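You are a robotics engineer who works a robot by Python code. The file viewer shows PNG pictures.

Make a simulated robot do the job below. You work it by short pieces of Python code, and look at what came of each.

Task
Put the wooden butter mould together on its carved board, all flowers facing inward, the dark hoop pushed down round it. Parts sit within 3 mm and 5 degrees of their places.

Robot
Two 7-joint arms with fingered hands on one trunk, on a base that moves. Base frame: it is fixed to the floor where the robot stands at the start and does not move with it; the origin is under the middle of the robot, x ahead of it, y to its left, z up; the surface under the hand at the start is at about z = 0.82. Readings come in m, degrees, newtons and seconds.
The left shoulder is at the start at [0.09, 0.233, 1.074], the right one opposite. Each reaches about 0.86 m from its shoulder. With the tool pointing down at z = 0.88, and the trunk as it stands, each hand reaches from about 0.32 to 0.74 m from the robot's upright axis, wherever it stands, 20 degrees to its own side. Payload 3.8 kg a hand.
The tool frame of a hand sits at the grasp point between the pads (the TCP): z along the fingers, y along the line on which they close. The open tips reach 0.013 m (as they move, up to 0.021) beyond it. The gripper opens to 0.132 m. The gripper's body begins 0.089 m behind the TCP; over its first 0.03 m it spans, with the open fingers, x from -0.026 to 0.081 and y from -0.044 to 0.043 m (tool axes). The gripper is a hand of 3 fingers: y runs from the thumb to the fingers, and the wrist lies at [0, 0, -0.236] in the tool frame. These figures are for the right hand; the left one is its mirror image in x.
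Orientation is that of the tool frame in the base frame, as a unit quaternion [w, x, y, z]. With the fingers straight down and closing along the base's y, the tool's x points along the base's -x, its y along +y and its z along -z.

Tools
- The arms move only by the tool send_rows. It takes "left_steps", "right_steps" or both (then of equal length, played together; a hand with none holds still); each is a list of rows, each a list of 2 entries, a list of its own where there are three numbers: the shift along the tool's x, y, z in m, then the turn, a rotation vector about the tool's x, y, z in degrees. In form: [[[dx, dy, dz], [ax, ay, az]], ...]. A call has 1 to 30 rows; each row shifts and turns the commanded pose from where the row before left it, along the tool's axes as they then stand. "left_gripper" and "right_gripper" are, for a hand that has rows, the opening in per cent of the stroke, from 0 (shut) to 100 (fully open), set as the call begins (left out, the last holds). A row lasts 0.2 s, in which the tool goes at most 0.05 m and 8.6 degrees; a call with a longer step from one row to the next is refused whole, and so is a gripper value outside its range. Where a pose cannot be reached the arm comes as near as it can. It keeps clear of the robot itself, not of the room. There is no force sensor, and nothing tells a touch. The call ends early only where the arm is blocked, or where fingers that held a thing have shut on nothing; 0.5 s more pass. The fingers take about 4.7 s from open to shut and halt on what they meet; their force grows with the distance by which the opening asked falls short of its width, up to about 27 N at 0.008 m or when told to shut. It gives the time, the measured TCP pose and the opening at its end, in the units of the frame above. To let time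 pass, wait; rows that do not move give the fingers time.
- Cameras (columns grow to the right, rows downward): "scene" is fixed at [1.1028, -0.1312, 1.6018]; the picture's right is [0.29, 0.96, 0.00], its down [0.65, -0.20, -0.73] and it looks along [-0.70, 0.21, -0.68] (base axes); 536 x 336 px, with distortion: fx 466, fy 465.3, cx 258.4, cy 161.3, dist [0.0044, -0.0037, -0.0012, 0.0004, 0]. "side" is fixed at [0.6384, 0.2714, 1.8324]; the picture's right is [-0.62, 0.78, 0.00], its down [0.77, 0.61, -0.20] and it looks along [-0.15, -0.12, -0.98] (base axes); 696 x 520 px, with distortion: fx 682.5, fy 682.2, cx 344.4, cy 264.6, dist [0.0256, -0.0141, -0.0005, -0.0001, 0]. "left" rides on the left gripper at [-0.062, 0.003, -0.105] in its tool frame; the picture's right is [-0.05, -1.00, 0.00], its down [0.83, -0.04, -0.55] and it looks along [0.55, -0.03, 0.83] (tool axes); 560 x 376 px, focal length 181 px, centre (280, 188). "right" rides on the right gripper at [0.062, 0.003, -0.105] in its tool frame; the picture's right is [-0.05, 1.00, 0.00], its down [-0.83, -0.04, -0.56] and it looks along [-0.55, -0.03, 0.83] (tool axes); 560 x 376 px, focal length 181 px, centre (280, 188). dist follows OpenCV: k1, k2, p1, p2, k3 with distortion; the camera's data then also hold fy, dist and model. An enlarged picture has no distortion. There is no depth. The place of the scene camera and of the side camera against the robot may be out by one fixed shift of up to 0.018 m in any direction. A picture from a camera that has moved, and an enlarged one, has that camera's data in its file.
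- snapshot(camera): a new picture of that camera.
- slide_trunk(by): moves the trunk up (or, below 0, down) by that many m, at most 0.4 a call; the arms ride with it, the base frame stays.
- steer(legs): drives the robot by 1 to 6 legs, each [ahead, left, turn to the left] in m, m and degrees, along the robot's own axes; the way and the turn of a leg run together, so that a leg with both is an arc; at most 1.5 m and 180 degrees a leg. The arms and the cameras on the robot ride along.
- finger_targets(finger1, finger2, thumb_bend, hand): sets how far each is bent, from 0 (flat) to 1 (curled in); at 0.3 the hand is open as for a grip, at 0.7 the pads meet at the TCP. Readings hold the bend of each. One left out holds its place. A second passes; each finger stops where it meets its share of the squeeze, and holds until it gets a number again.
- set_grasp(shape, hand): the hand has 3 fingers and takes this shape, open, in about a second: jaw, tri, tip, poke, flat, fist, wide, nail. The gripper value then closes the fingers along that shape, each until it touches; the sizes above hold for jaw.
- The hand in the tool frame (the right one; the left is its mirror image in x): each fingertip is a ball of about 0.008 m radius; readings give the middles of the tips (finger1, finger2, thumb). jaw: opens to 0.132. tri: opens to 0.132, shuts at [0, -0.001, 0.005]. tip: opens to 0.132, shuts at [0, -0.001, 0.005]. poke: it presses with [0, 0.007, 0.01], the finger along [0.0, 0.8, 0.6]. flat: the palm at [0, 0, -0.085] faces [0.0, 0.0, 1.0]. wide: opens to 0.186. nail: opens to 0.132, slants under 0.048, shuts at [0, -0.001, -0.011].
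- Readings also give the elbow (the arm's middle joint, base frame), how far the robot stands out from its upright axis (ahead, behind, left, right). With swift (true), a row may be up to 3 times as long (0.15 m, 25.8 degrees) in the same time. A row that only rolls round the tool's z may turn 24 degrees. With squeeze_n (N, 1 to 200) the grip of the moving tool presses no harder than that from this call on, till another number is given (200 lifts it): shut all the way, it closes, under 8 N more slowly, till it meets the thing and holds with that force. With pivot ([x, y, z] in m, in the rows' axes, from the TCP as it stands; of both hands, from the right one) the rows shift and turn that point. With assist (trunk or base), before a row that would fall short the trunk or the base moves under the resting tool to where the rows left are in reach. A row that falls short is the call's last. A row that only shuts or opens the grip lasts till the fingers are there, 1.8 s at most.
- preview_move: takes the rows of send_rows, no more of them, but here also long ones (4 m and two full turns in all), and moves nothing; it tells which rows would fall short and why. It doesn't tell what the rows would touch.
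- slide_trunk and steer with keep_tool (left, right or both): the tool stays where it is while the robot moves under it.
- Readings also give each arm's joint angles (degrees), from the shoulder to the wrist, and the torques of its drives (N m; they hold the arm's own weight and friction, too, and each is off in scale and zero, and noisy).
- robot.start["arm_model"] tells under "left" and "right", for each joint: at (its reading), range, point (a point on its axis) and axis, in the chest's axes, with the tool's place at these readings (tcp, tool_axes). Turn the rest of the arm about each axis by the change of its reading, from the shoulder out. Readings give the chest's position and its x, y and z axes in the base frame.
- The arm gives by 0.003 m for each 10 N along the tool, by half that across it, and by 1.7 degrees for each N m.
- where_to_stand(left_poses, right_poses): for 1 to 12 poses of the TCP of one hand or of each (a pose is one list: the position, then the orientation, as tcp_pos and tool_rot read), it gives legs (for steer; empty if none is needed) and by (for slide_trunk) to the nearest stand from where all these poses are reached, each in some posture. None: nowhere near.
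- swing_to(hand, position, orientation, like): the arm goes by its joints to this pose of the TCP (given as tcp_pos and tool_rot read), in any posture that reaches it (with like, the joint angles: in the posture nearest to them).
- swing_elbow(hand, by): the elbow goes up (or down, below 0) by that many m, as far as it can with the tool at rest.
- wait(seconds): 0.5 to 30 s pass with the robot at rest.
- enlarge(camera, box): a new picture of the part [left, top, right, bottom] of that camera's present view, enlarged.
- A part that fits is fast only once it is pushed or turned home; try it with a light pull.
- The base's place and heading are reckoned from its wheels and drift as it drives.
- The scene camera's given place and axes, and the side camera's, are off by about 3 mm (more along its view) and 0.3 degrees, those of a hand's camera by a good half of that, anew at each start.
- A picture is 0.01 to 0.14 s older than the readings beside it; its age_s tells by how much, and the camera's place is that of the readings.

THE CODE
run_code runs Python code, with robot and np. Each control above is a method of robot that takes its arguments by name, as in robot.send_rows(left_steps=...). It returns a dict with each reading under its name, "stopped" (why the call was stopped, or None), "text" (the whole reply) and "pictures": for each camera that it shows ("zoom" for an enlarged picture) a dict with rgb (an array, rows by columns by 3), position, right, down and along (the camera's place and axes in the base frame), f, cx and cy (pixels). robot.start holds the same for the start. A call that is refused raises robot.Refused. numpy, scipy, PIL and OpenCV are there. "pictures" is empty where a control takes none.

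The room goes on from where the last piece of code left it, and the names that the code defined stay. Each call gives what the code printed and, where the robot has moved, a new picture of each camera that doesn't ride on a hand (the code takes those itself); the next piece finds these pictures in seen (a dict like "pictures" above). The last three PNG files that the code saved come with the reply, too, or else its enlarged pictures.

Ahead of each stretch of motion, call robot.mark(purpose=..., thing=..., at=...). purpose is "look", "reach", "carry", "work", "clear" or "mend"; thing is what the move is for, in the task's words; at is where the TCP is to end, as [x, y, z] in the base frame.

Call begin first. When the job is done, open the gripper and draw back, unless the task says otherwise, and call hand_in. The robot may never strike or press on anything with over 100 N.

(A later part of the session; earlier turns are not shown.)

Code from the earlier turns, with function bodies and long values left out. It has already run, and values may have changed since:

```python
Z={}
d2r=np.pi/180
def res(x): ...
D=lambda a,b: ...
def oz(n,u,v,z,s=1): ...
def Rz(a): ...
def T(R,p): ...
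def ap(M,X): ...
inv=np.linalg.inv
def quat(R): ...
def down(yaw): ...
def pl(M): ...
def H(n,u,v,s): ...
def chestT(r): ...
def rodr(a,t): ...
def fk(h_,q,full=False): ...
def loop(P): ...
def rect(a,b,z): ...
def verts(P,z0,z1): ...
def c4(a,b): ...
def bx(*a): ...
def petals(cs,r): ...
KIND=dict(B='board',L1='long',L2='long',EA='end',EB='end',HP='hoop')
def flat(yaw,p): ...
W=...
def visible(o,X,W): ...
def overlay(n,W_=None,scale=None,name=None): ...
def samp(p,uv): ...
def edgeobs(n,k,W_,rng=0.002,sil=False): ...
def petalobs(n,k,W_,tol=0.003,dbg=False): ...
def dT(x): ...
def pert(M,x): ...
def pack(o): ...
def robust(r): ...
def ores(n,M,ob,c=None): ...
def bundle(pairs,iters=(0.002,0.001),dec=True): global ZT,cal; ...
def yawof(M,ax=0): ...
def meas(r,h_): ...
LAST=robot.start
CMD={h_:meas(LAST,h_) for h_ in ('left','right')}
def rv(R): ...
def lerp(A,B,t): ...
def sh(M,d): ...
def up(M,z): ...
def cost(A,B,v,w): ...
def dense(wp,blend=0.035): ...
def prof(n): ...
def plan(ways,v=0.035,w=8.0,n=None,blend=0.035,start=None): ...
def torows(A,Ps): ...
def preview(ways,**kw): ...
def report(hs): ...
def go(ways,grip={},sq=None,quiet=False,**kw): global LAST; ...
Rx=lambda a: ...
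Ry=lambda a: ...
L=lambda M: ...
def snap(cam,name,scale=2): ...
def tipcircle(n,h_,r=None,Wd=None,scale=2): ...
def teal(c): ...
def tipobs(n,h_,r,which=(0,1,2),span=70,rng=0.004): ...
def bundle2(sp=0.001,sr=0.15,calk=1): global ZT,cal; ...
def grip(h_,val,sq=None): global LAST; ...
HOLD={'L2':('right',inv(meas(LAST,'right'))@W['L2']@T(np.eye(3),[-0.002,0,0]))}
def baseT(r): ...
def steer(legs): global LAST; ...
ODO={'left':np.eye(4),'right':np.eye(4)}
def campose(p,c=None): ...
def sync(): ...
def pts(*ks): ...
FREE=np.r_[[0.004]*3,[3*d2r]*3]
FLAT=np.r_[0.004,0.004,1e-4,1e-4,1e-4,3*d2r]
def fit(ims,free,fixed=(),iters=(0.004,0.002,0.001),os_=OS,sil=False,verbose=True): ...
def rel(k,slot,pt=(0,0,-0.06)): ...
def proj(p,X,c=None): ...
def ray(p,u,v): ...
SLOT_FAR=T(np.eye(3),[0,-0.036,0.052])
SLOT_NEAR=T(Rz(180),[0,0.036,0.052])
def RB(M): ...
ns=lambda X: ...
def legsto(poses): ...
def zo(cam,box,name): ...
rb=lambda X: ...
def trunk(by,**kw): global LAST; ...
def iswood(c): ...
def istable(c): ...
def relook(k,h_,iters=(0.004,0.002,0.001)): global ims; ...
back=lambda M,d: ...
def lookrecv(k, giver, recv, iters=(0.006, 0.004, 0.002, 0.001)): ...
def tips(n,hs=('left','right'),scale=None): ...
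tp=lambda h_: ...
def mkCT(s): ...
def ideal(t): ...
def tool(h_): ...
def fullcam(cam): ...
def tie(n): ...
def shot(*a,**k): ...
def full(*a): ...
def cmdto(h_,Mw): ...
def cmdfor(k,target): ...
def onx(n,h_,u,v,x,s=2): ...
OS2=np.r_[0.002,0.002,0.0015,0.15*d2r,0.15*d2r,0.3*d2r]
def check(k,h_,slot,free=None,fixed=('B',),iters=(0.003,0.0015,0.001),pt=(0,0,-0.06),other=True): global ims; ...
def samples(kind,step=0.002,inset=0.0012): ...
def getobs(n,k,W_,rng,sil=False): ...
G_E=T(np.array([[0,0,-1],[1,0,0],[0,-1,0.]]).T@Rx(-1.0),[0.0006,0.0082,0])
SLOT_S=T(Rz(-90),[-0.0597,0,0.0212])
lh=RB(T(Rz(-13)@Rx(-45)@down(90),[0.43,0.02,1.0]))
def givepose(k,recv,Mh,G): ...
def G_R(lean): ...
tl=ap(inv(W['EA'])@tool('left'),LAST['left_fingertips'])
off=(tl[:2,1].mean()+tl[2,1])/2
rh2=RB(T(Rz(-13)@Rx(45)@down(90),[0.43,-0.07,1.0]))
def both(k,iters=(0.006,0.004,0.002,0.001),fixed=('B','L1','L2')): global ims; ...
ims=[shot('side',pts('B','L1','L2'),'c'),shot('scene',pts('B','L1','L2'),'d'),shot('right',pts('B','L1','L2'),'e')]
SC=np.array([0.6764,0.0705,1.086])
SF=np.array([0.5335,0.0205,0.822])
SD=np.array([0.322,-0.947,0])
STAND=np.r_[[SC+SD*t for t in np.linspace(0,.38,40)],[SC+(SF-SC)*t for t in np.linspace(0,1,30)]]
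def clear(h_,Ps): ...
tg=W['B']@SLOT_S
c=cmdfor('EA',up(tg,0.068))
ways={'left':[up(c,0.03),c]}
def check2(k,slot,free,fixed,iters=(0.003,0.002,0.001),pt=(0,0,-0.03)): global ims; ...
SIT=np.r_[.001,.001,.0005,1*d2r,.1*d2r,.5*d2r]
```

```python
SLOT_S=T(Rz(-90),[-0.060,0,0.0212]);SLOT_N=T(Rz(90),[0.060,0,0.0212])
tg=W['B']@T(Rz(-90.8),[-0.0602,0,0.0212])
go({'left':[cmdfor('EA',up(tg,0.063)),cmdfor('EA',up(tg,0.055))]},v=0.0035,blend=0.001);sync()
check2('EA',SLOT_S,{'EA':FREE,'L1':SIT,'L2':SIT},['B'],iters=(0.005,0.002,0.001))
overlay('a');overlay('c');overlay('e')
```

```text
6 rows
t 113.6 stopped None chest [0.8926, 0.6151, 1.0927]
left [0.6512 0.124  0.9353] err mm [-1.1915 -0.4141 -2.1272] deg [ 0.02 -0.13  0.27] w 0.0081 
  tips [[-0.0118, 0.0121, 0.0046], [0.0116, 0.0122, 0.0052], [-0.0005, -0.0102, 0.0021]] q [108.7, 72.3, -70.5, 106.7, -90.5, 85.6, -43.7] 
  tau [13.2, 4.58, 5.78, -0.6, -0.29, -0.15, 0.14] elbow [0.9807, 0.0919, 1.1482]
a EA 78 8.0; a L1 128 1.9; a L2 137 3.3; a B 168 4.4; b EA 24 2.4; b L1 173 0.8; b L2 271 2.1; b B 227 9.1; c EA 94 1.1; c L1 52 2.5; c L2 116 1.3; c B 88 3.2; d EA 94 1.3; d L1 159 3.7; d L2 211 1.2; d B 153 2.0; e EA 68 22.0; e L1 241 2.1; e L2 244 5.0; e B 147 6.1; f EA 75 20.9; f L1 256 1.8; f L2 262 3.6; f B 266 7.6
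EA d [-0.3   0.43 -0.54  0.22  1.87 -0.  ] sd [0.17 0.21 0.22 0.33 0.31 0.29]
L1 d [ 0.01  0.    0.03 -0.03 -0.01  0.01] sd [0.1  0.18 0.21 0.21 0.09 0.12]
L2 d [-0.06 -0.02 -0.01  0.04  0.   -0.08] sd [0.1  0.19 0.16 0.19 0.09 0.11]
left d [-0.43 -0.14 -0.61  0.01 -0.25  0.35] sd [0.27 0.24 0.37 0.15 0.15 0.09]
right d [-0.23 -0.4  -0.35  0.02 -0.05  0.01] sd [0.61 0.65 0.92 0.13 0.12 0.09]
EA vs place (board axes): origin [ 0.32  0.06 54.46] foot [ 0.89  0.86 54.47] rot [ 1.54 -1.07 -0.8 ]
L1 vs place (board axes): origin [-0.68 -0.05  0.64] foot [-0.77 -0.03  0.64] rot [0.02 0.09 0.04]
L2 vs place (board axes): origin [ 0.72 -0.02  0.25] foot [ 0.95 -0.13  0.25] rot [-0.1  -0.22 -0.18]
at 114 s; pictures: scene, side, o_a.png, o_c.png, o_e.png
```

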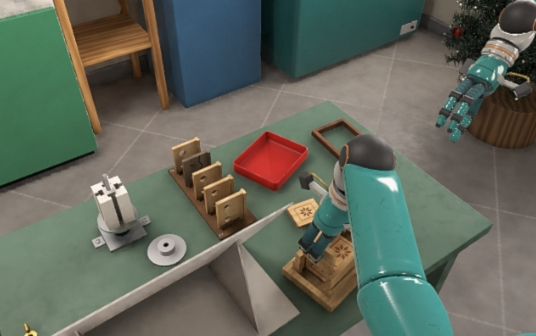

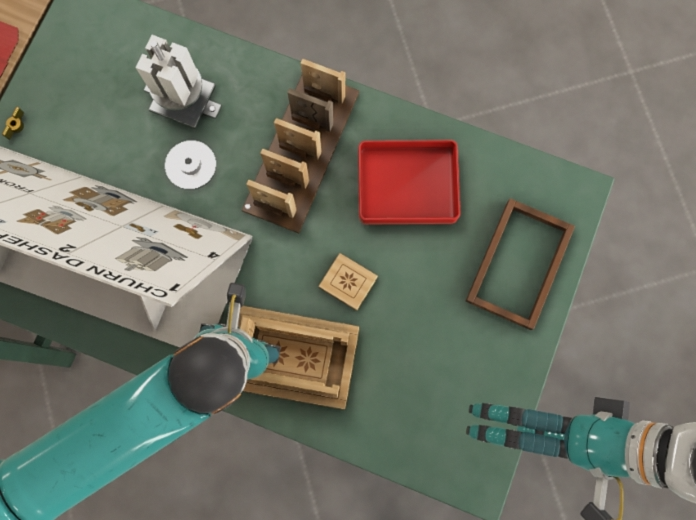

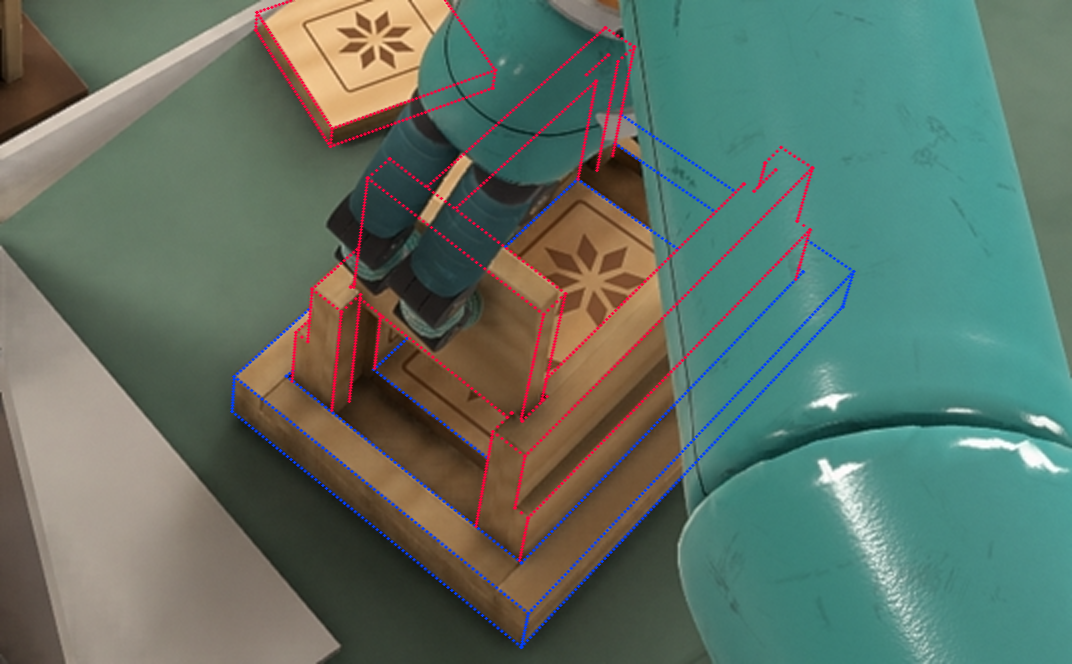

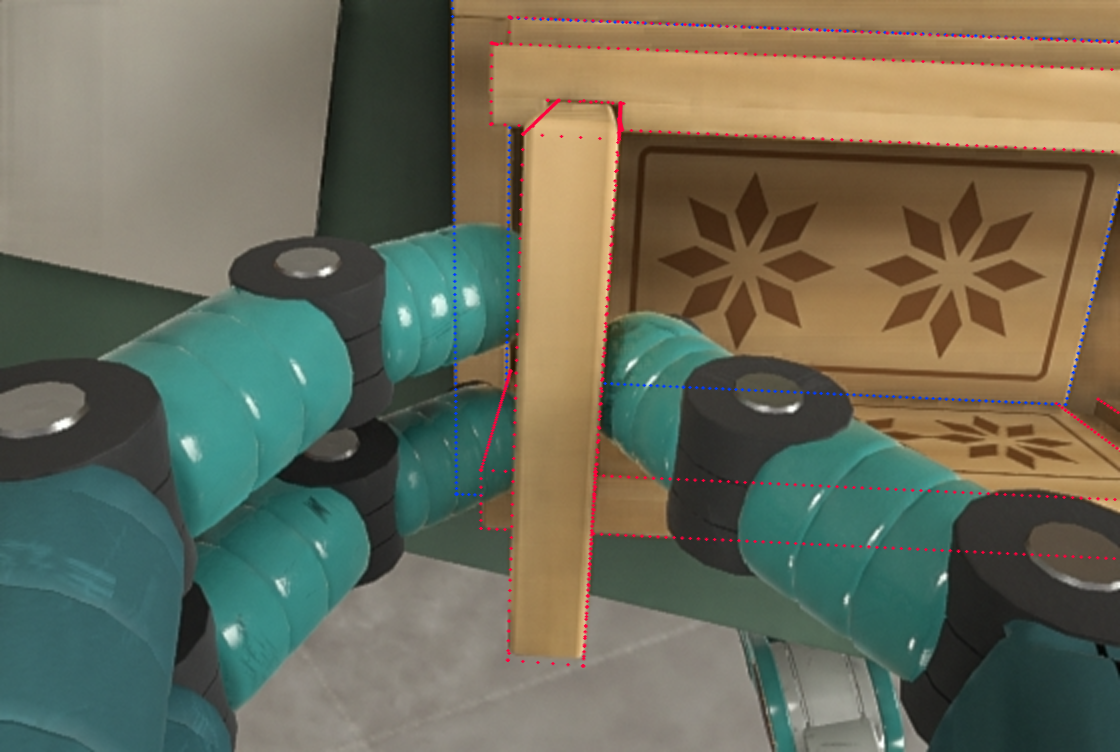

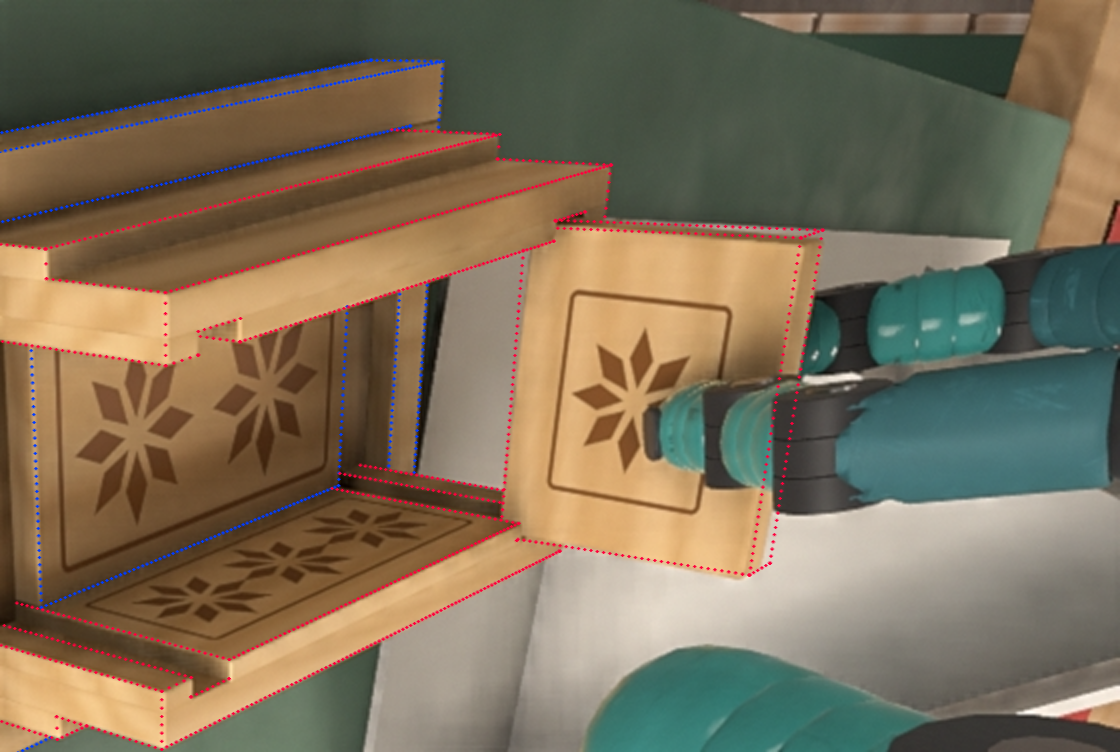

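```python
W['EA']=up(tg,0.055)
fit(ims,{'EA':FREE},['B','L1','L2'],iters=(0.0015,0.001),os_=OS2);rel('EA',SLOT_S,(0,0,-.03))
e=inv(up(tg,0.055))@W['EA']
if np.abs(e[:2,3]).max()<0.001 and np.abs(rv(e[:3,:3])).max()<1.0:
    go({'left':[cmdfor('EA',up(tg,0.045)),cmdfor('EA',up(tg,0.0))]},v=0.006,blend=0.003);sync()
    check2('EA',SLOT_S,{'EA':FREE,'L1':SIT,'L2':SIT,'B':FLAT},[],iters=(0.002,0.0015,0.001))
overlay('a');overlay('c');overlay('e')
```

```text
a EA 82 2.8; a B 168 4.4; a L1 126 1.8; a L2 134 3.1; b EA 53 2.6; b B 227 9.1; b L1 178 0.8; b L2 271 1.8; c EA 89 1.6; c B 88 3.2; c L1 47 2.5; c L2 128 1.9; d EA 94 1.6; d B 153 2.0; d L1 154 3.9; d L2 225 1.5; e EA 61 8.8; e B 148 6.2; e L1 234 1.6; e L2 253 4.9; f EA 67 10.2; f B 266 7.6; f L1 250 1.5; f L2 268 3.7
EA d [-0.27 -0.26 -0.83  0.3  -0.42  0.53] sd [0.11 0.24 0.17 0.42 0.3  0.39]
left d [-0.   -0.09 -0.04  0.06 -0.01  0.01] sd [0.17 0.17 0.23 0.11 0.09 0.06]
right d [ 0.07  0.1   0.03 -0.01  0.03  0.  ] sd [0.43 0.48 0.56 0.09 0.08 0.07]
EA vs place (board axes): origin [-0.3   0.36 54.17] foot [-0.26  0.09 54.17] rot [-0.51 -0.07 -0.27]
12 rows
t 116.2 stopped None chest [0.8927, 0.6151, 1.0928]
left [0.6509 0.126  0.8832] err mm [-1.9316  1.1272 -0.065 ] deg [0.04 0.3  0.1 ] w 0.0069 
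  tips [[-0.0124, 0.0106, 0.0044], [0.0119, 0.0111, 0.0048], [0.0003, -0.011, 0.0041]] q [104.2, 71.9, -73.9, 108.8, -95.8, 79.1, -42.4] 
  tau [12.09, 4.84, 5.08, 0.14, 0.06, -0.14, 0.11] elbow [0.985, 0.0889, 1.1325]
a EA 39 4.2; a L1 130 1.7; a L2 76 2.4; a B 112 5.8; b EA 30 1.6; b L1 232 2.0; b L2 265 1.8; b B 229 10.3; c EA 78 2.6; c L1 96 3.0; c L2 95 2.4; c B 31 2.9; d EA 80 2.7; d L1 246 1.8; d L2 213 1.8; d B 117 1.8; e EA 58 6.0; e L1 273 1.7; e L2 206 3.6; e B 182 7.9; f EA 56 4.6; f L1 272 1.8; f L2 258 5.1; f B 258 9.5
EA d [-0.17 -0.08  1.03 -1.59 -0.17 -0.24] sd [0.15 0.25 0.21 0.45 0.32 0.44]
L1 d [-0.18  0.46  0.13  0.15 -0.02 -0.08] sd [0.16 0.21 0.24 0.23 0.1  0.14]
L2 d [-0.01  0.04 -0.   -0.06 -0.    0.01] sd [0.12 0.19 0.18 0.21 0.09 0.13]
B d [ 0.05 -0.06  0.01 -0.   -0.   -0.07] sd [0.06 0.05 0.09 0.01 0.01 0.09]
left d [-0.13 -0.09  1.31  0.01  0.18 -0.24] sd [0.17 0.14 0.31 0.16 0.16 0.11]
right d [ 0.34 -0.19  0.03 -0.01  0.05 -0.01] sd [0.76 0.69 0.94 0.14 0.15 0.11]
EA vs place (board axes): origin [-0.11  0.13  1.02] foot [-0.89  0.45  1.03] rot [ 0.59  1.48 -0.97]
L1 vs place (board axes): origin [-0.07 -0.1   0.75] foot [-0.03 -0.16  0.75] rot [-0.07 -0.03  0.02]
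L2 vs place (board axes): origin [ 0.79 -0.02  0.23] foot [ 0.96 -0.1   0.23] rot [-0.08 -0.16 -0.11]
at 116 s; pictures: scene, side, o_a.png, o_c.png, o_e.png
```

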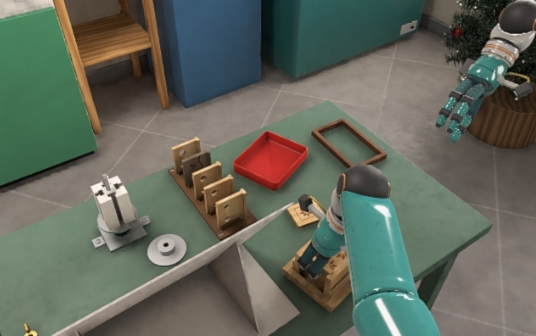

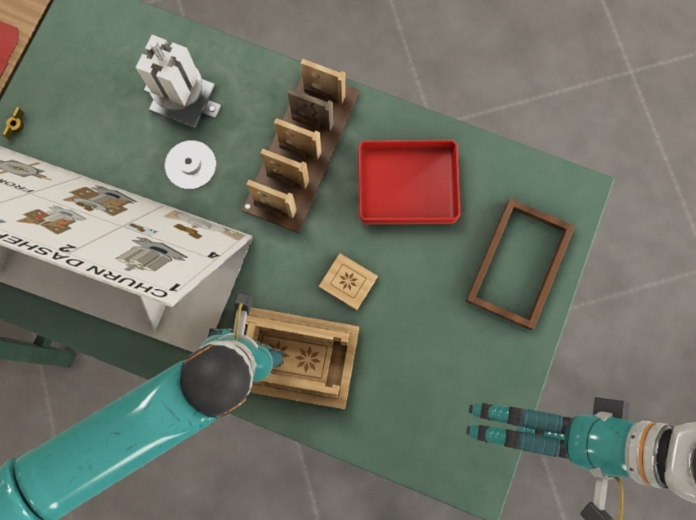

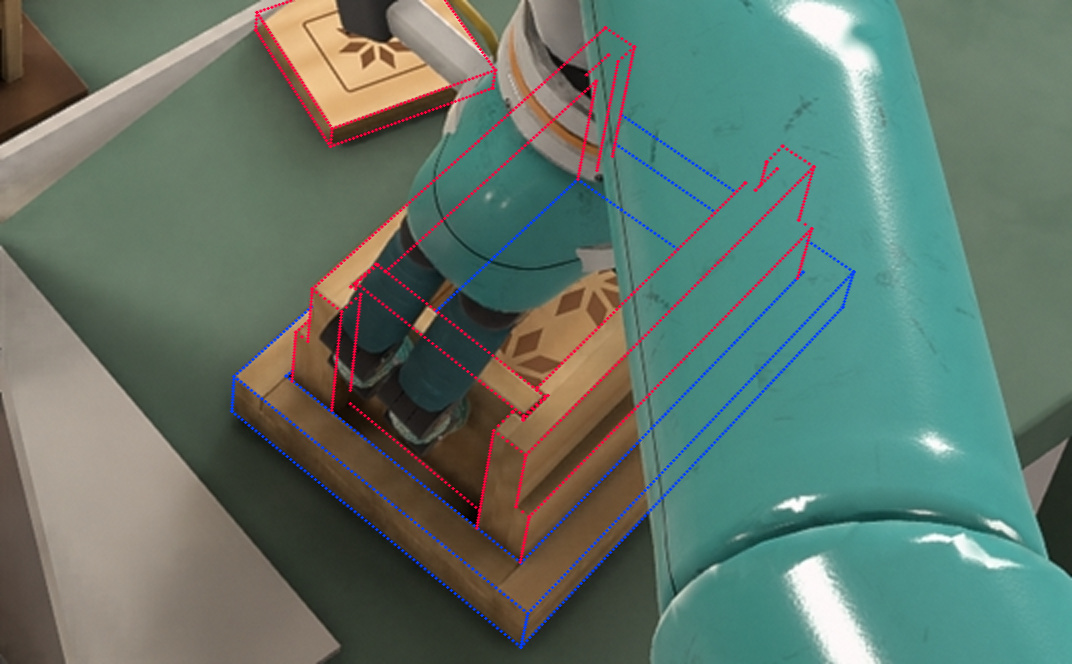

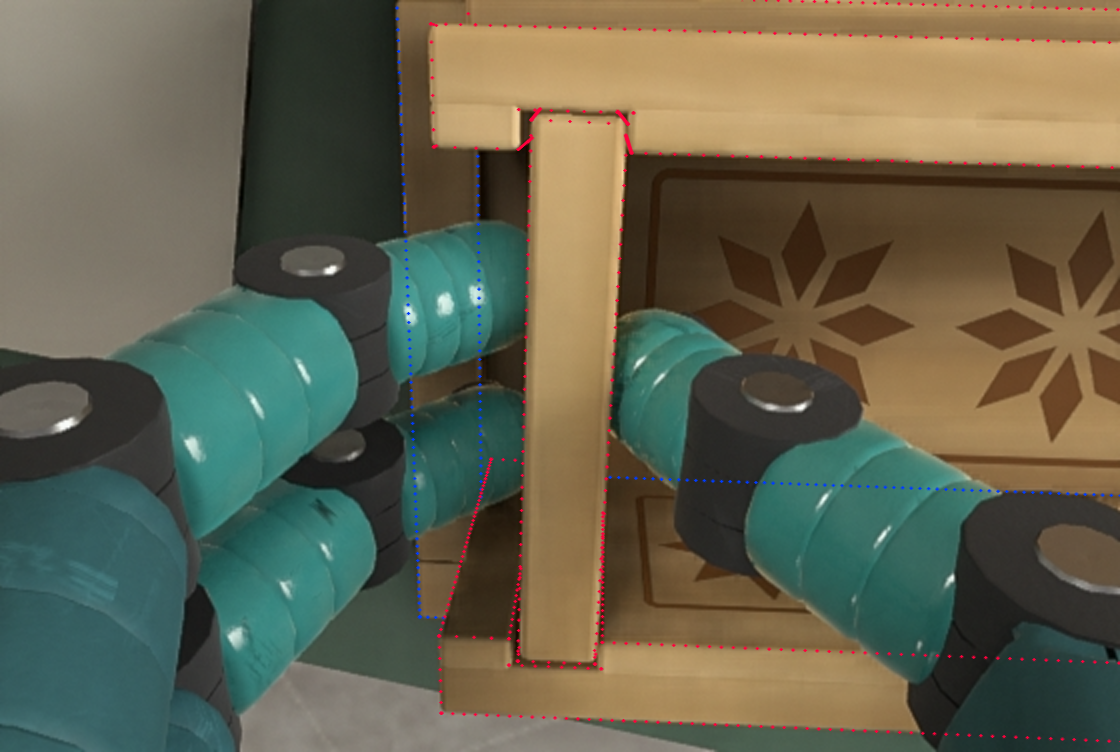

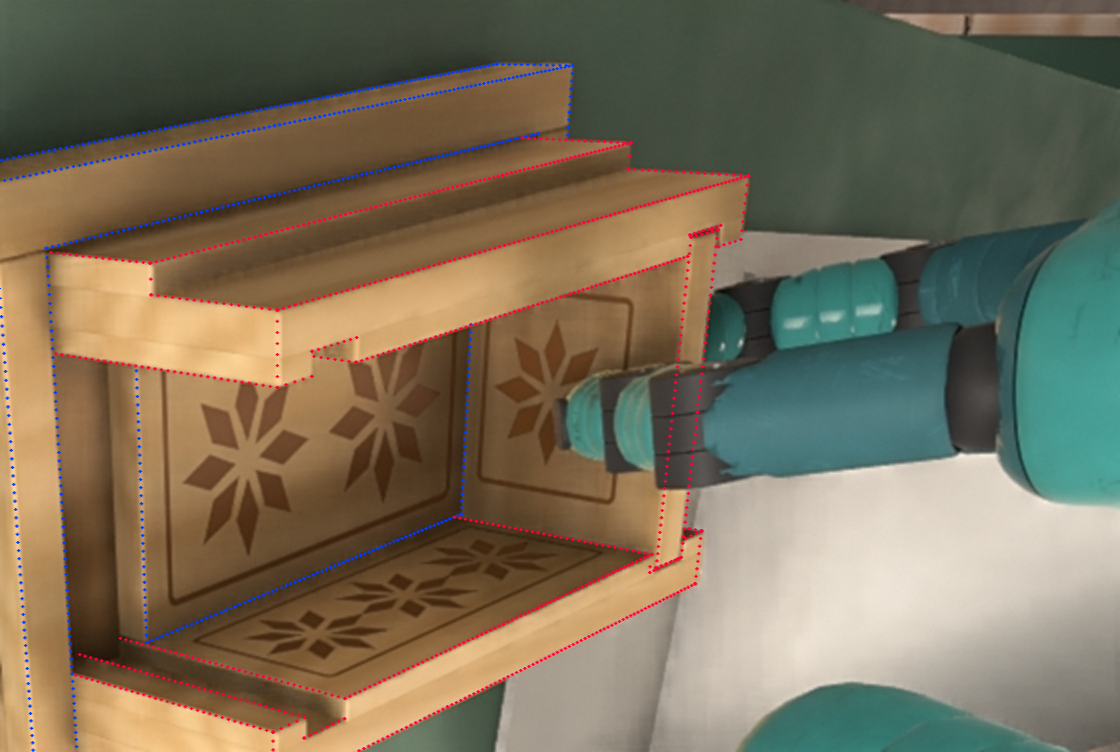

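```python
W['EB']=W['EB']@T(Ry(180),[0,0,0])
ge=cmdto('left',W['EB']@G_E);c0=CMD['left']
m=lerp(up(c0,.06),up(ge,.11),0.5);m[:3,3]+=[-0.005,0.025,0]
ways={'left':[up(c0,0.05),m,up(ge,0.085),up(ge,0.016)]}
print(clear('left',plan(ways,blend=0.02)['left']))
G_R2=T(np.diag([-1,1,-1.]),[0,0.0008,0.022])
lh2=cmdto('left',ODO['right']@rh2@inv(G_R2)@G_E)
preview({'left':ways['left']+[ge,up(ge,0.12),lh2]},blend=0.02)
preview({'right':[rh2,up(cmdto('right',W['B']@SLOT_N@G_R2),0.09),cmdto('right',W['B']@SLOT_N@G_R2)]})
robot.mark(purpose='clear',thing='first end piece of the butter mould',at=L(up(c0,.05)))
grip('left',22);del HOLD['EA']
robot.mark(purpose='reach',thing='second end piece of the butter mould',at=L(ge))
go(ways,grip={'left':64},blend=0.02,v=0.03)
ims=[shot('left',pts('EB'),'a',12)]
fit(ims,{},['EB'],os_=OS2*2,iters=(0.004,0.002,0.001))
print(ap(inv(W['EB'])@tool('left'),LAST['left_fingertips'])*1e3)
tips('a',['left']);tips(shot('scene',np.r_[pts('EB'),tp('left')],'b'),['left']);tips(shot('right',np.r_[pts('EB'),tp('left')],'c'),['left'])
```

```text
[0.0884 0.0633]
14 rows: every row is in reach
left fingertips at the last pose, as now bent (base frame): [[0.543, 0.388, 0.995], [0.551, 0.374, 0.978], [0.567, 0.391, 0.987]]
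8 rows: every row is in reach
right fingertips at the last pose, as now bent (base frame): [[0.629, 0.191, 0.877], [0.608, 0.179, 0.876], [0.57, 0.272, 0.878]]
t 117.4 stopped None chest [0.8927, 0.6151, 1.0927]
left [0.6516 0.1248 0.882 ] err mm [-1.2316 -0.0728 -1.265 ] deg [-0.04  0.15  0.09] w 0.0285 
  tips [[-0.0125, 0.022, 0.0045], [0.0119, 0.0217, 0.0047], [0.0008, -0.0238, 0.004]] q [104.1, 71.9, -73.9, 108.9, -95.9, 79.0, -42.4] 
  tau [13.61, 5.08, 5.94, -0.48, -0.18, -0.1, 0.1] elbow [0.9812, 0.0889, 1.1289]
12 rows
t 120.2 stopped None chest [0.8927, 0.615, 1.0927]
left [0.4853 0.1665 0.848 ] err mm [-0.8406 -1.7601 -0.8435] deg [ 0.01  0.05 -0.  ] w 0.0827 
  tips [[-0.0118, 0.0497, 0.0048], [0.0118, 0.0497, 0.005], [0.0008, -0.0516, 0.0036]] q [111.0, 31.5, -76.2, 52.6, -90.0, 88.0, -79.4] 
  tau [18.32, 6.02, 4.24, 0.3, -0.07, -0.09, 0.16] elbow [0.7852, 0.1854, 1.0975]
a EB 154 3.3
left d [-0.44 -1.8  -0.81 -0.01 -0.09 -0.03] sd [0.18 0.1  0.34 0.28 0.27 0.24]
[[ 52.4897  19.2575  12.4127]
 [ 52.5037  19.0951 -11.1876]
 [-48.81    18.6646  -0.2329]]
at 120 s; pictures: scene, side, o_a.png, o_b.png, o_c.png
```

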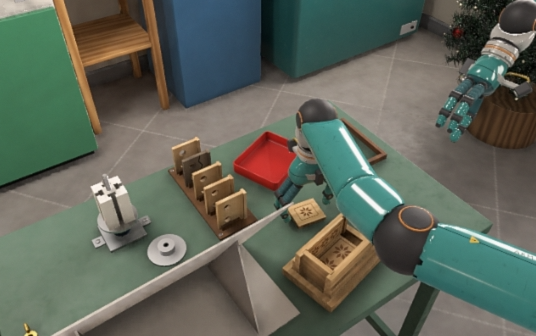

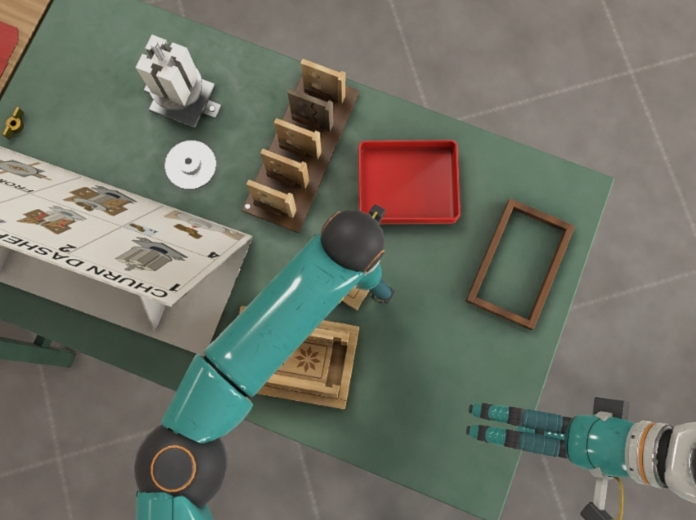

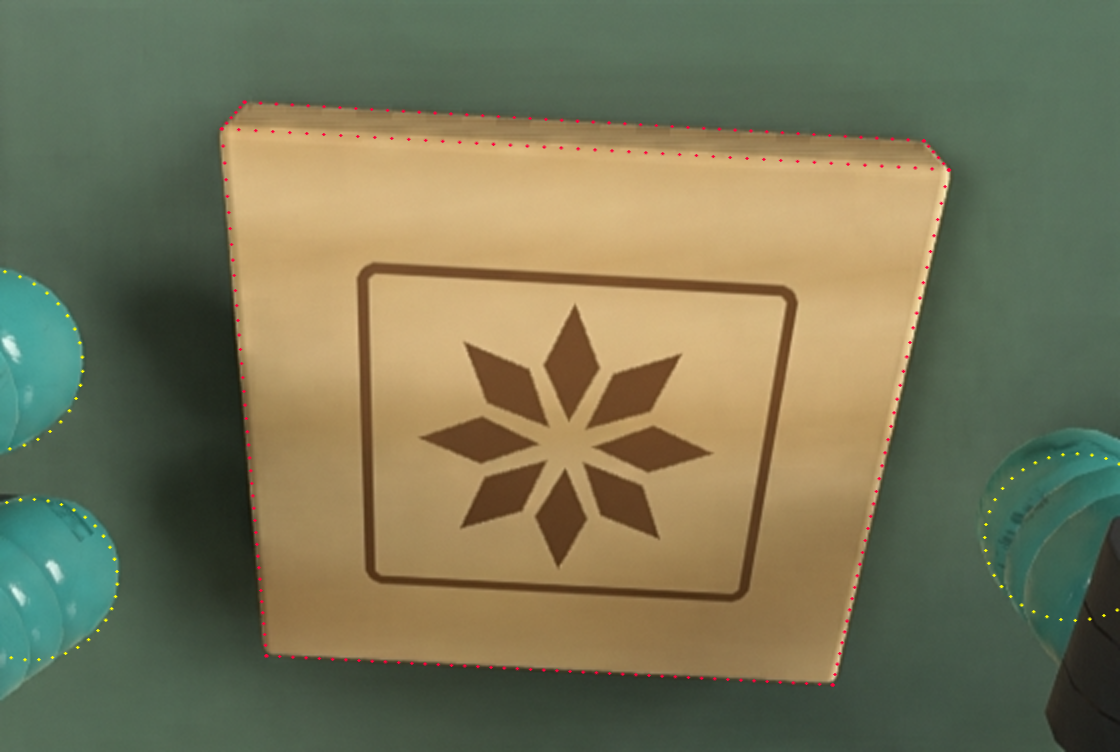

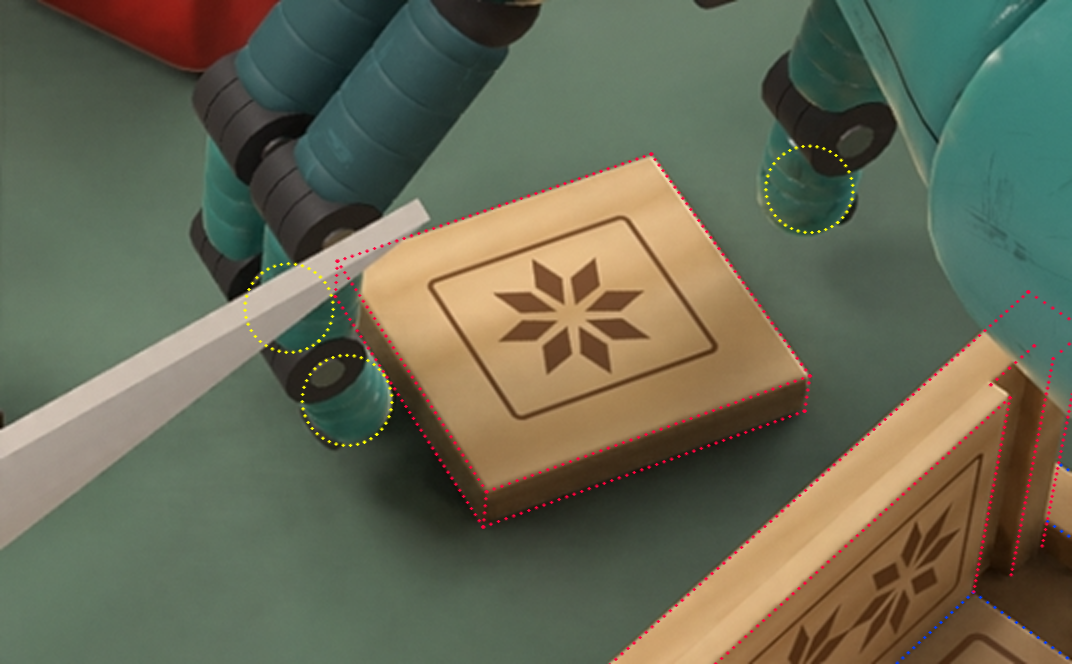

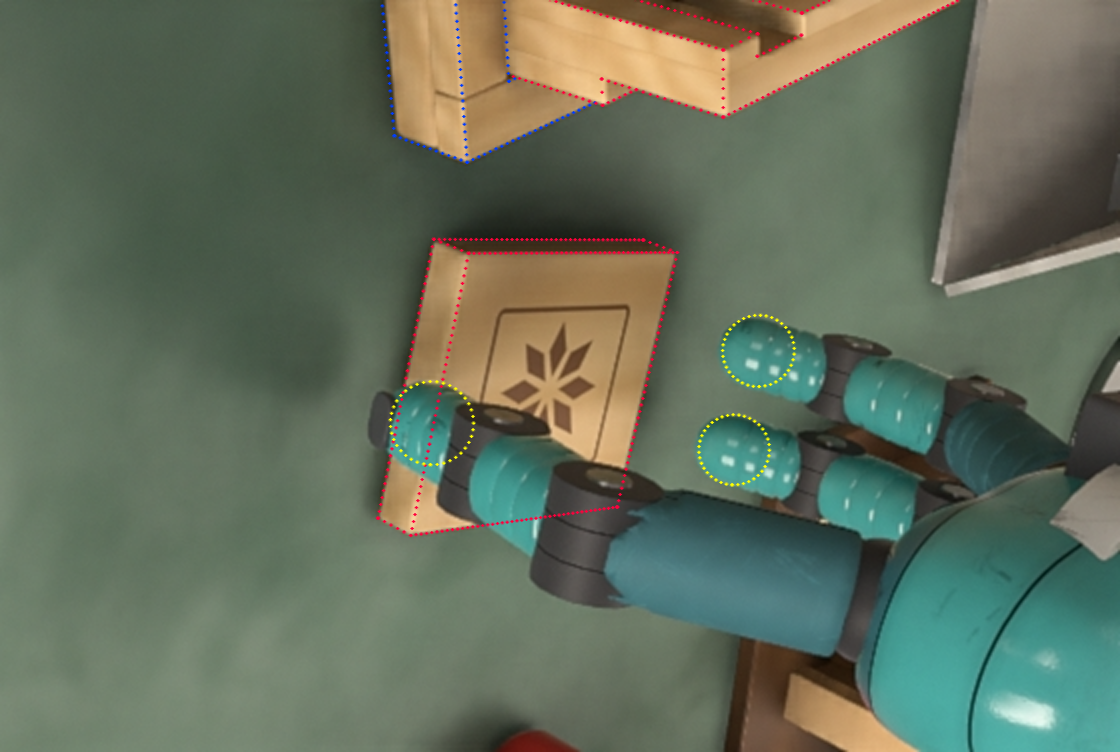

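```python
ge=cmdto('left',W['EB']@G_E)
go({'left':[ge]},grip={'left':57},v=0.007)
grip('left',0,10)
HOLD['EB']=('left',inv(tool('left'))@W['EB'])
robot.mark(purpose='carry',thing='second end piece of the butter mould',at=L(lh2))
relook('EB','left',(0.003,0.002,0.001))
tl=ap(inv(W['EB'])@tool('left'),LAST['left_fingertips'])
if 0.058<LAST['left_width']<0.068 and tl[:,1].max()<0.0068:
    go({'left':[up(ge,0.03)]},v=0.012)
    relook('EB','left',(0.003,0.002,0.001))
tips('a',['left'])
```

```text
4 rows
t 121.4 stopped None chest [0.8929, 0.6151, 1.0928]
left [0.486  0.1695 0.8343] err mm [-0.5387 -0.5652  0.639 ] deg [ 0.11 -0.04 -0.03] w 0.0739 
  tips [[-0.0123, 0.0455, 0.0051], [0.0117, 0.046, 0.005], [0.0006, -0.0453, 0.004]] q [109.8, 31.3, -76.5, 52.9, -90.4, 86.7, -79.0] 
  tau [16.56, 4.45, 3.86, 0.22, 0.18, -0.12, 0.11] elbow [0.7834, 0.1835, 1.0878]
t 122.7 stopped None chest [0.8928, 0.6153, 1.0927]
left [0.4848 0.1706 0.8345] err mm [-1.7387  0.5348  0.839 ] deg [ 0.23 -0.03  0.08] w 0.0621 
  tips [[-0.0119, 0.0405, 0.0044], [0.0115, 0.0386, 0.005], [0.0002, -0.0412, 0.0038]] q [109.8, 31.2, -76.4, 53.0, -90.3, 86.7, -79.0] 
  tau [16.48, 5.44, 3.59, -0.51, -0.43, 0.07, 0.07] elbow [0.7834, 0.1835, 1.0878]
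a EB 143 2.9
EB d [-0.16  0.41 -1.17 -0.33  0.24  0.05] sd [0.19 0.08 0.3  0.65 0.53 0.29]
[[ 42.0191   5.2026  11.8488]
 [ 40.1466   4.6932 -11.5556]
 [-39.6718   4.8562  -0.3228]] [-126.7308  126.8429    0.4718]
4 rows
t 124.0 stopped None chest [0.8926, 0.615, 1.0927]
left [0.484  0.1696 0.8622] err mm [-2.5387 -0.4652 -1.461 ] deg [-0.12 -0.05 -0.03] w 0.0618 
  tips [[-0.0119, 0.0405, 0.0044], [0.0115, 0.0386, 0.005], [0.0002, -0.0412, 0.0038]] q [112.1, 31.9, -75.8, 53.3, -89.5, 89.3, -78.8] 
  tau [18.99, 4.74, 4.41, -0.43, 0.01, 0.07, 0.1] elbow [0.7815, 0.1825, 1.1033]
a EB 145 3.2
EB d [ 0.06 -0.18  0.09  0.46  0.05  0.05] sd [0.19 0.08 0.3  0.68 0.55 0.3 ]
[[ 41.7831   5.4533  11.9226]
 [ 39.9378   4.9269 -11.4836]
 [-39.8902   4.44    -0.3293]] [-126.4371  126.6709    0.9922]
at 124 s; pictures: scene, side, o_a.png
```

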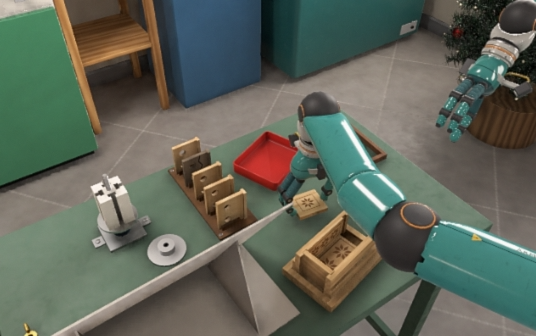

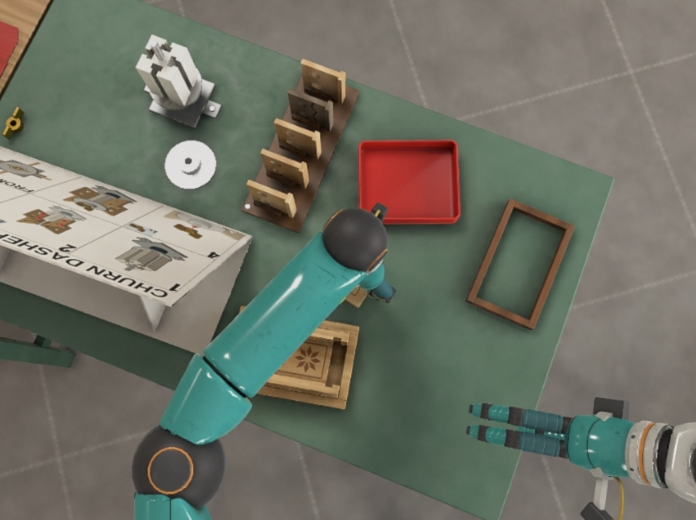

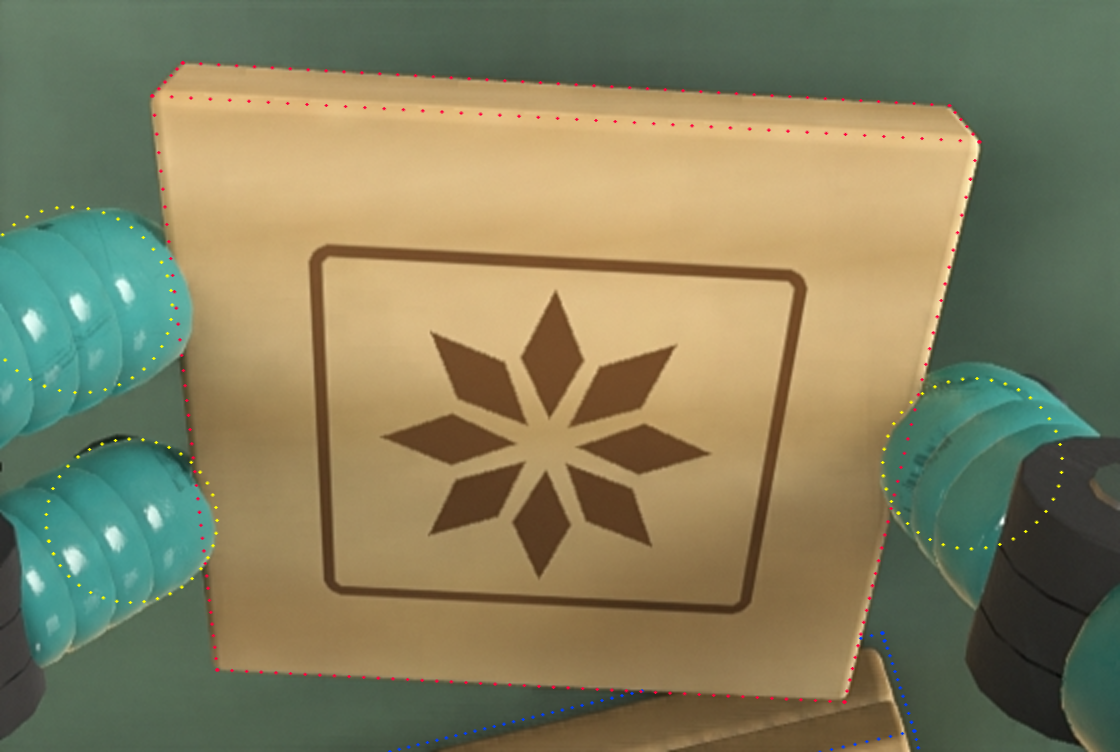

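```python
lh2=givepose('EB','right',rh2,G_R2)
m0=lerp(CMD['left'],lh2,0.2);m0[:3,3]=CMD['left'][:3,3]+[0,0.03,0.075]
mid=lerp(CMD['left'],lh2,0.88);mid[:3,3]=lh2[:3,3]+0.03*rh2[:3,2]+0.012*rh2[:3,1]
go({'left':[m0,mid,lh2],'right':[CMD['right']]},grip={'right':25},v=0.028,w=7,blend=0.03)
FLOOR=True
relook('EB','left',(0.003,0.002,0.001))
lookrecv('EB','left','right',(0.005,0.003,0.002,0.001))
overlay('b');tips(shot('left',np.r_[pts('EB'),tp('right')],'e',20));tips(shot('side',np.r_[pts('EB'),tp('right')],'c',40))
```

```text
14 rows
t 127.2 stopped None chest [0.891, 0.6156, 1.0929]
left [0.5596 0.3838 0.993 ] err mm [-0.7606 -1.2106 -0.088 ] deg [ 0.28 -0.1  -0.16] w 0.0618 
  tips [[-0.0119, 0.0405, 0.0044], [0.0115, 0.0386, 0.005], [0.0002, -0.0412, 0.0038]] q [97.2, 52.6, -50.2, 107.3, -69.6, 66.9, -119.0] 
  tau [14.4, 4.55, 6.35, 0.07, 0.44, -0.77, 0.08] elbow [0.898, 0.1096, 1.0714]
right [0.533  0.4334 1.0357] err mm [-0.601  -0.7274  0.3447] deg [ 0.08 -0.24 -0.28] w 0.0329 
  tips [[0.0117, 0.0235, 0.0052], [-0.0124, 0.0239, 0.0044], [-0.0001, -0.025, 0.0041]] q [89.3, 88.3, -41.0, 127.5, 117.5, -57.0, -14.2] 
  tau [5.57, 4.0, 7.61, -1.75, 0.02, 0.58, -0.1] elbow [0.3963, 0.8633, 1.1378]
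a EB 140 1.8
EB d [-0.04 -0.1   0.12 -0.19  0.33  0.18] sd [0.07 0.1  0.34 0.54 0.57 0.38]
[[ 41.7706   5.0348  11.7781]
 [ 39.8617   4.5199 -11.6232]
 [-39.9389   4.5831  -0.2639]] [-126.7987  126.7093    0.5597]
b EB 55 14.5
right d [-1.15 -6.08 -4.65 -0.27 -1.17 -1.07] sd [0.54 1.1  1.06 0.54 0.43 0.41]
[[ -6.9454  24.7176  60.4204]
 [ 17.1557  24.3556  61.205 ]
 [  3.3382 -24.137   60.8377]]
at 127 s; pictures: scene, side, o_b.png, o_e.png, o_c.png
```

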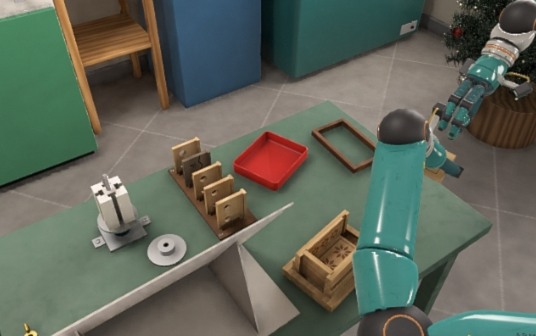

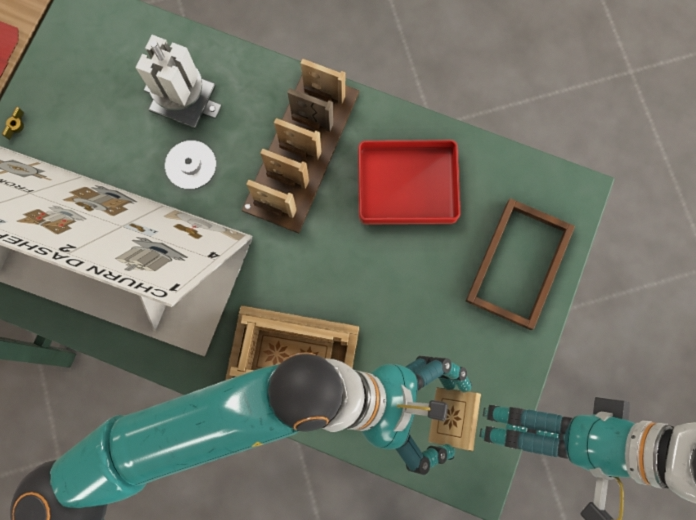

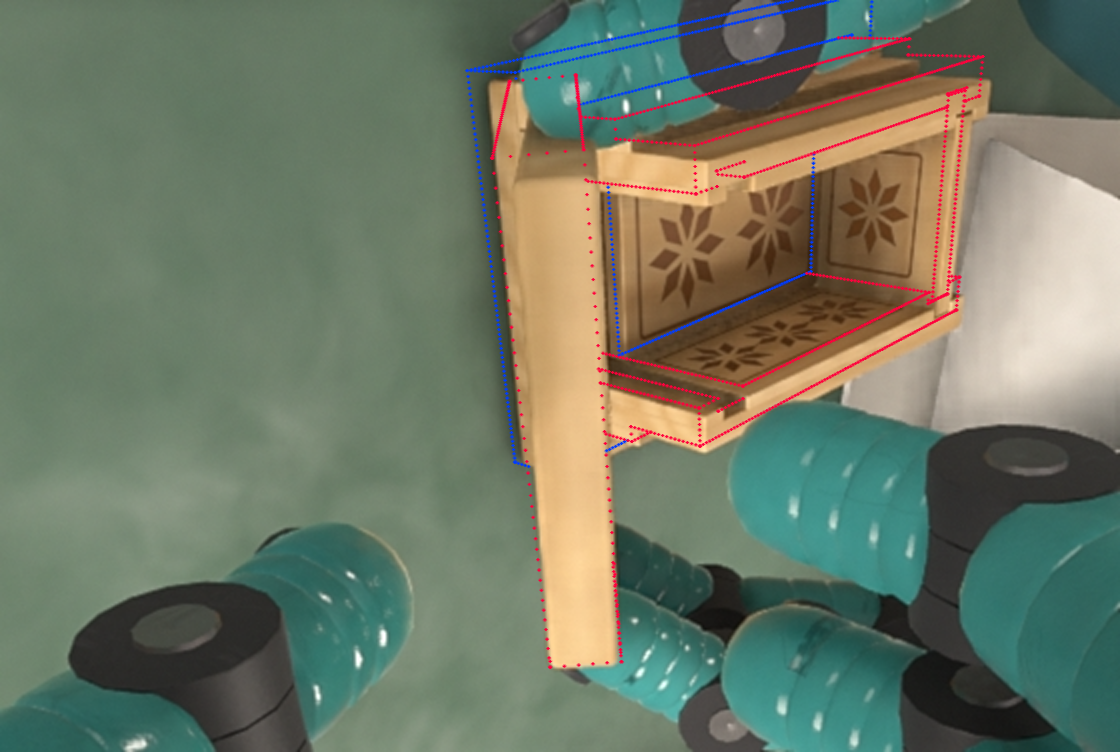

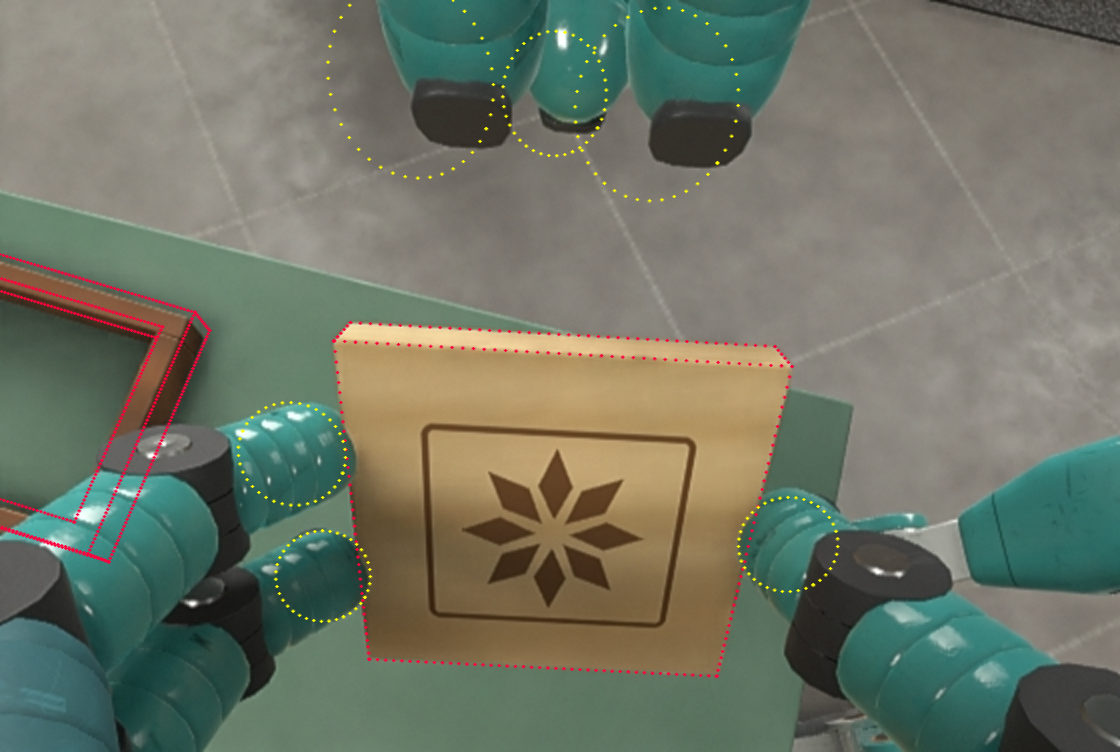

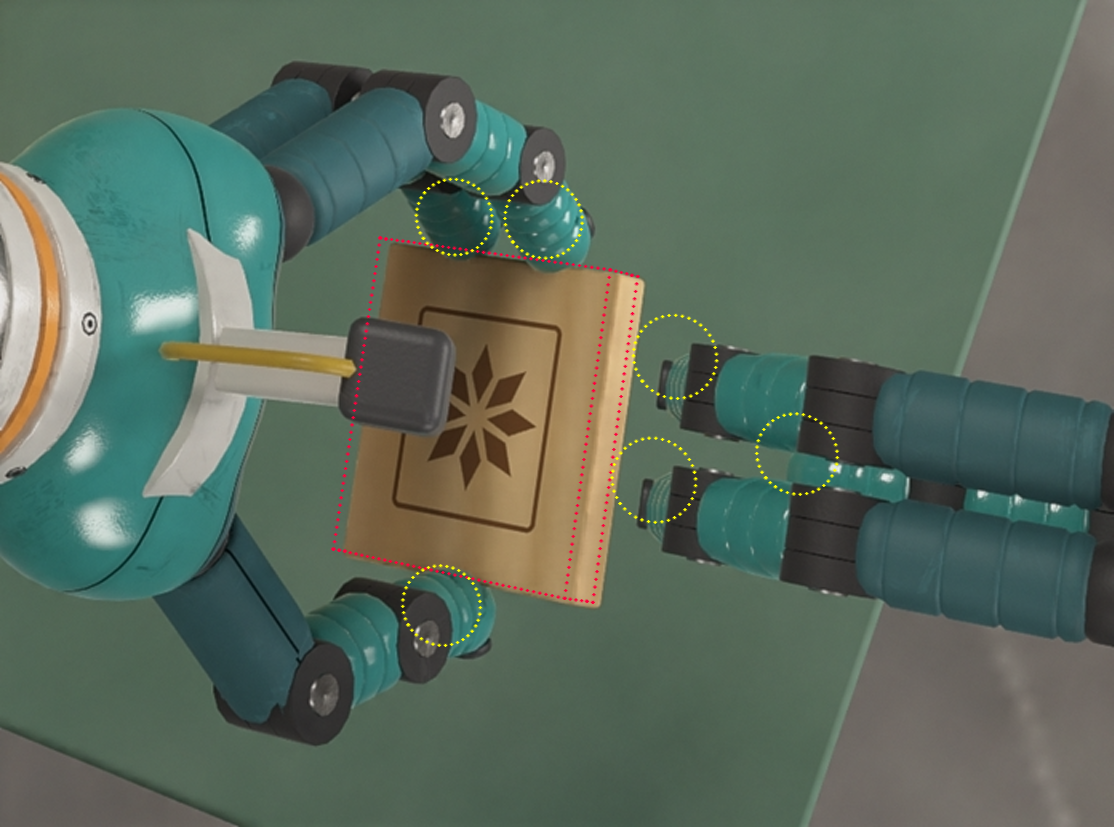

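```python
ODO['right']=Z['f']['odo'].copy();FLOOR=False
ims=[shot('left',pts('EB'),'a',14),shot('side',pts('EB'),'c'),shot('scene',pts('EB'),'d'),shot('left',pts('HP'),'e')]
fit(ims,{'EB':FREE},['HP'],os_=OS2*2,iters=(0.003,0.002,0.001))
MAN={('b','EB'):[((-33.3,-5,30),516,178),((-33.3,5,30),599,174),((33.3,-5,30),549,669),((33.3,5,30),618,666)]}
fit(ims+['b'],{'EB':FREE},['HP','L1','L2','B'],os_=OS2*2,iters=(0.0015,0.001));MAN={}
print(ap(inv(W['EB'])@tool('right'),LAST['right_fingertips'])*1e3)
overlay('b');tips(shot('left',np.r_[pts('EB'),tp('right')],'e',20));tips(shot('side',np.r_[pts('EB'),tp('right')],'c',40))
```

```text
a EB 115 2.3; c EB 142 5.9; d EB 46 1.9; e HP 231 6.1
EB d [-0.15  2.04  0.67  0.57 -0.23 -0.13] sd [0.08 0.1  0.29 0.42 0.42 0.28]
left d [-0.18  2.03  0.47  0.25 -0.23 -0.14] sd [0.09 0.13 0.46 0.18 0.07 0.11]
a EB 115 2.1; c EB 143 6.2; d EB 46 2.1; e HP 230 5.2; b EB 82 4.4; b L1 229 2.3; b L2 202 7.8; b B 100 5.1
EB d [ 0.01 -0.03  0.07 -0.11 -0.06 -0.05] sd [0.07 0.09 0.27 0.38 0.28 0.19]
left d [ 0.01 -0.05  0.17  0.05 -0.02  0.01] sd [0.09 0.13 0.45 0.18 0.07 0.11]
right d [ 0.05  0.69 -0.44 -0.14  0.04 -0.01] sd [0.23 0.53 0.6  0.07 0.12 0.09]
[[-11.4281  23.9163  65.1724]
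 [ 12.6689  24.3678  66.0332]
 [  0.484  -24.5619  65.9908]]
at 127 s; pictures: o_b.png, o_e.png, o_c.png
```

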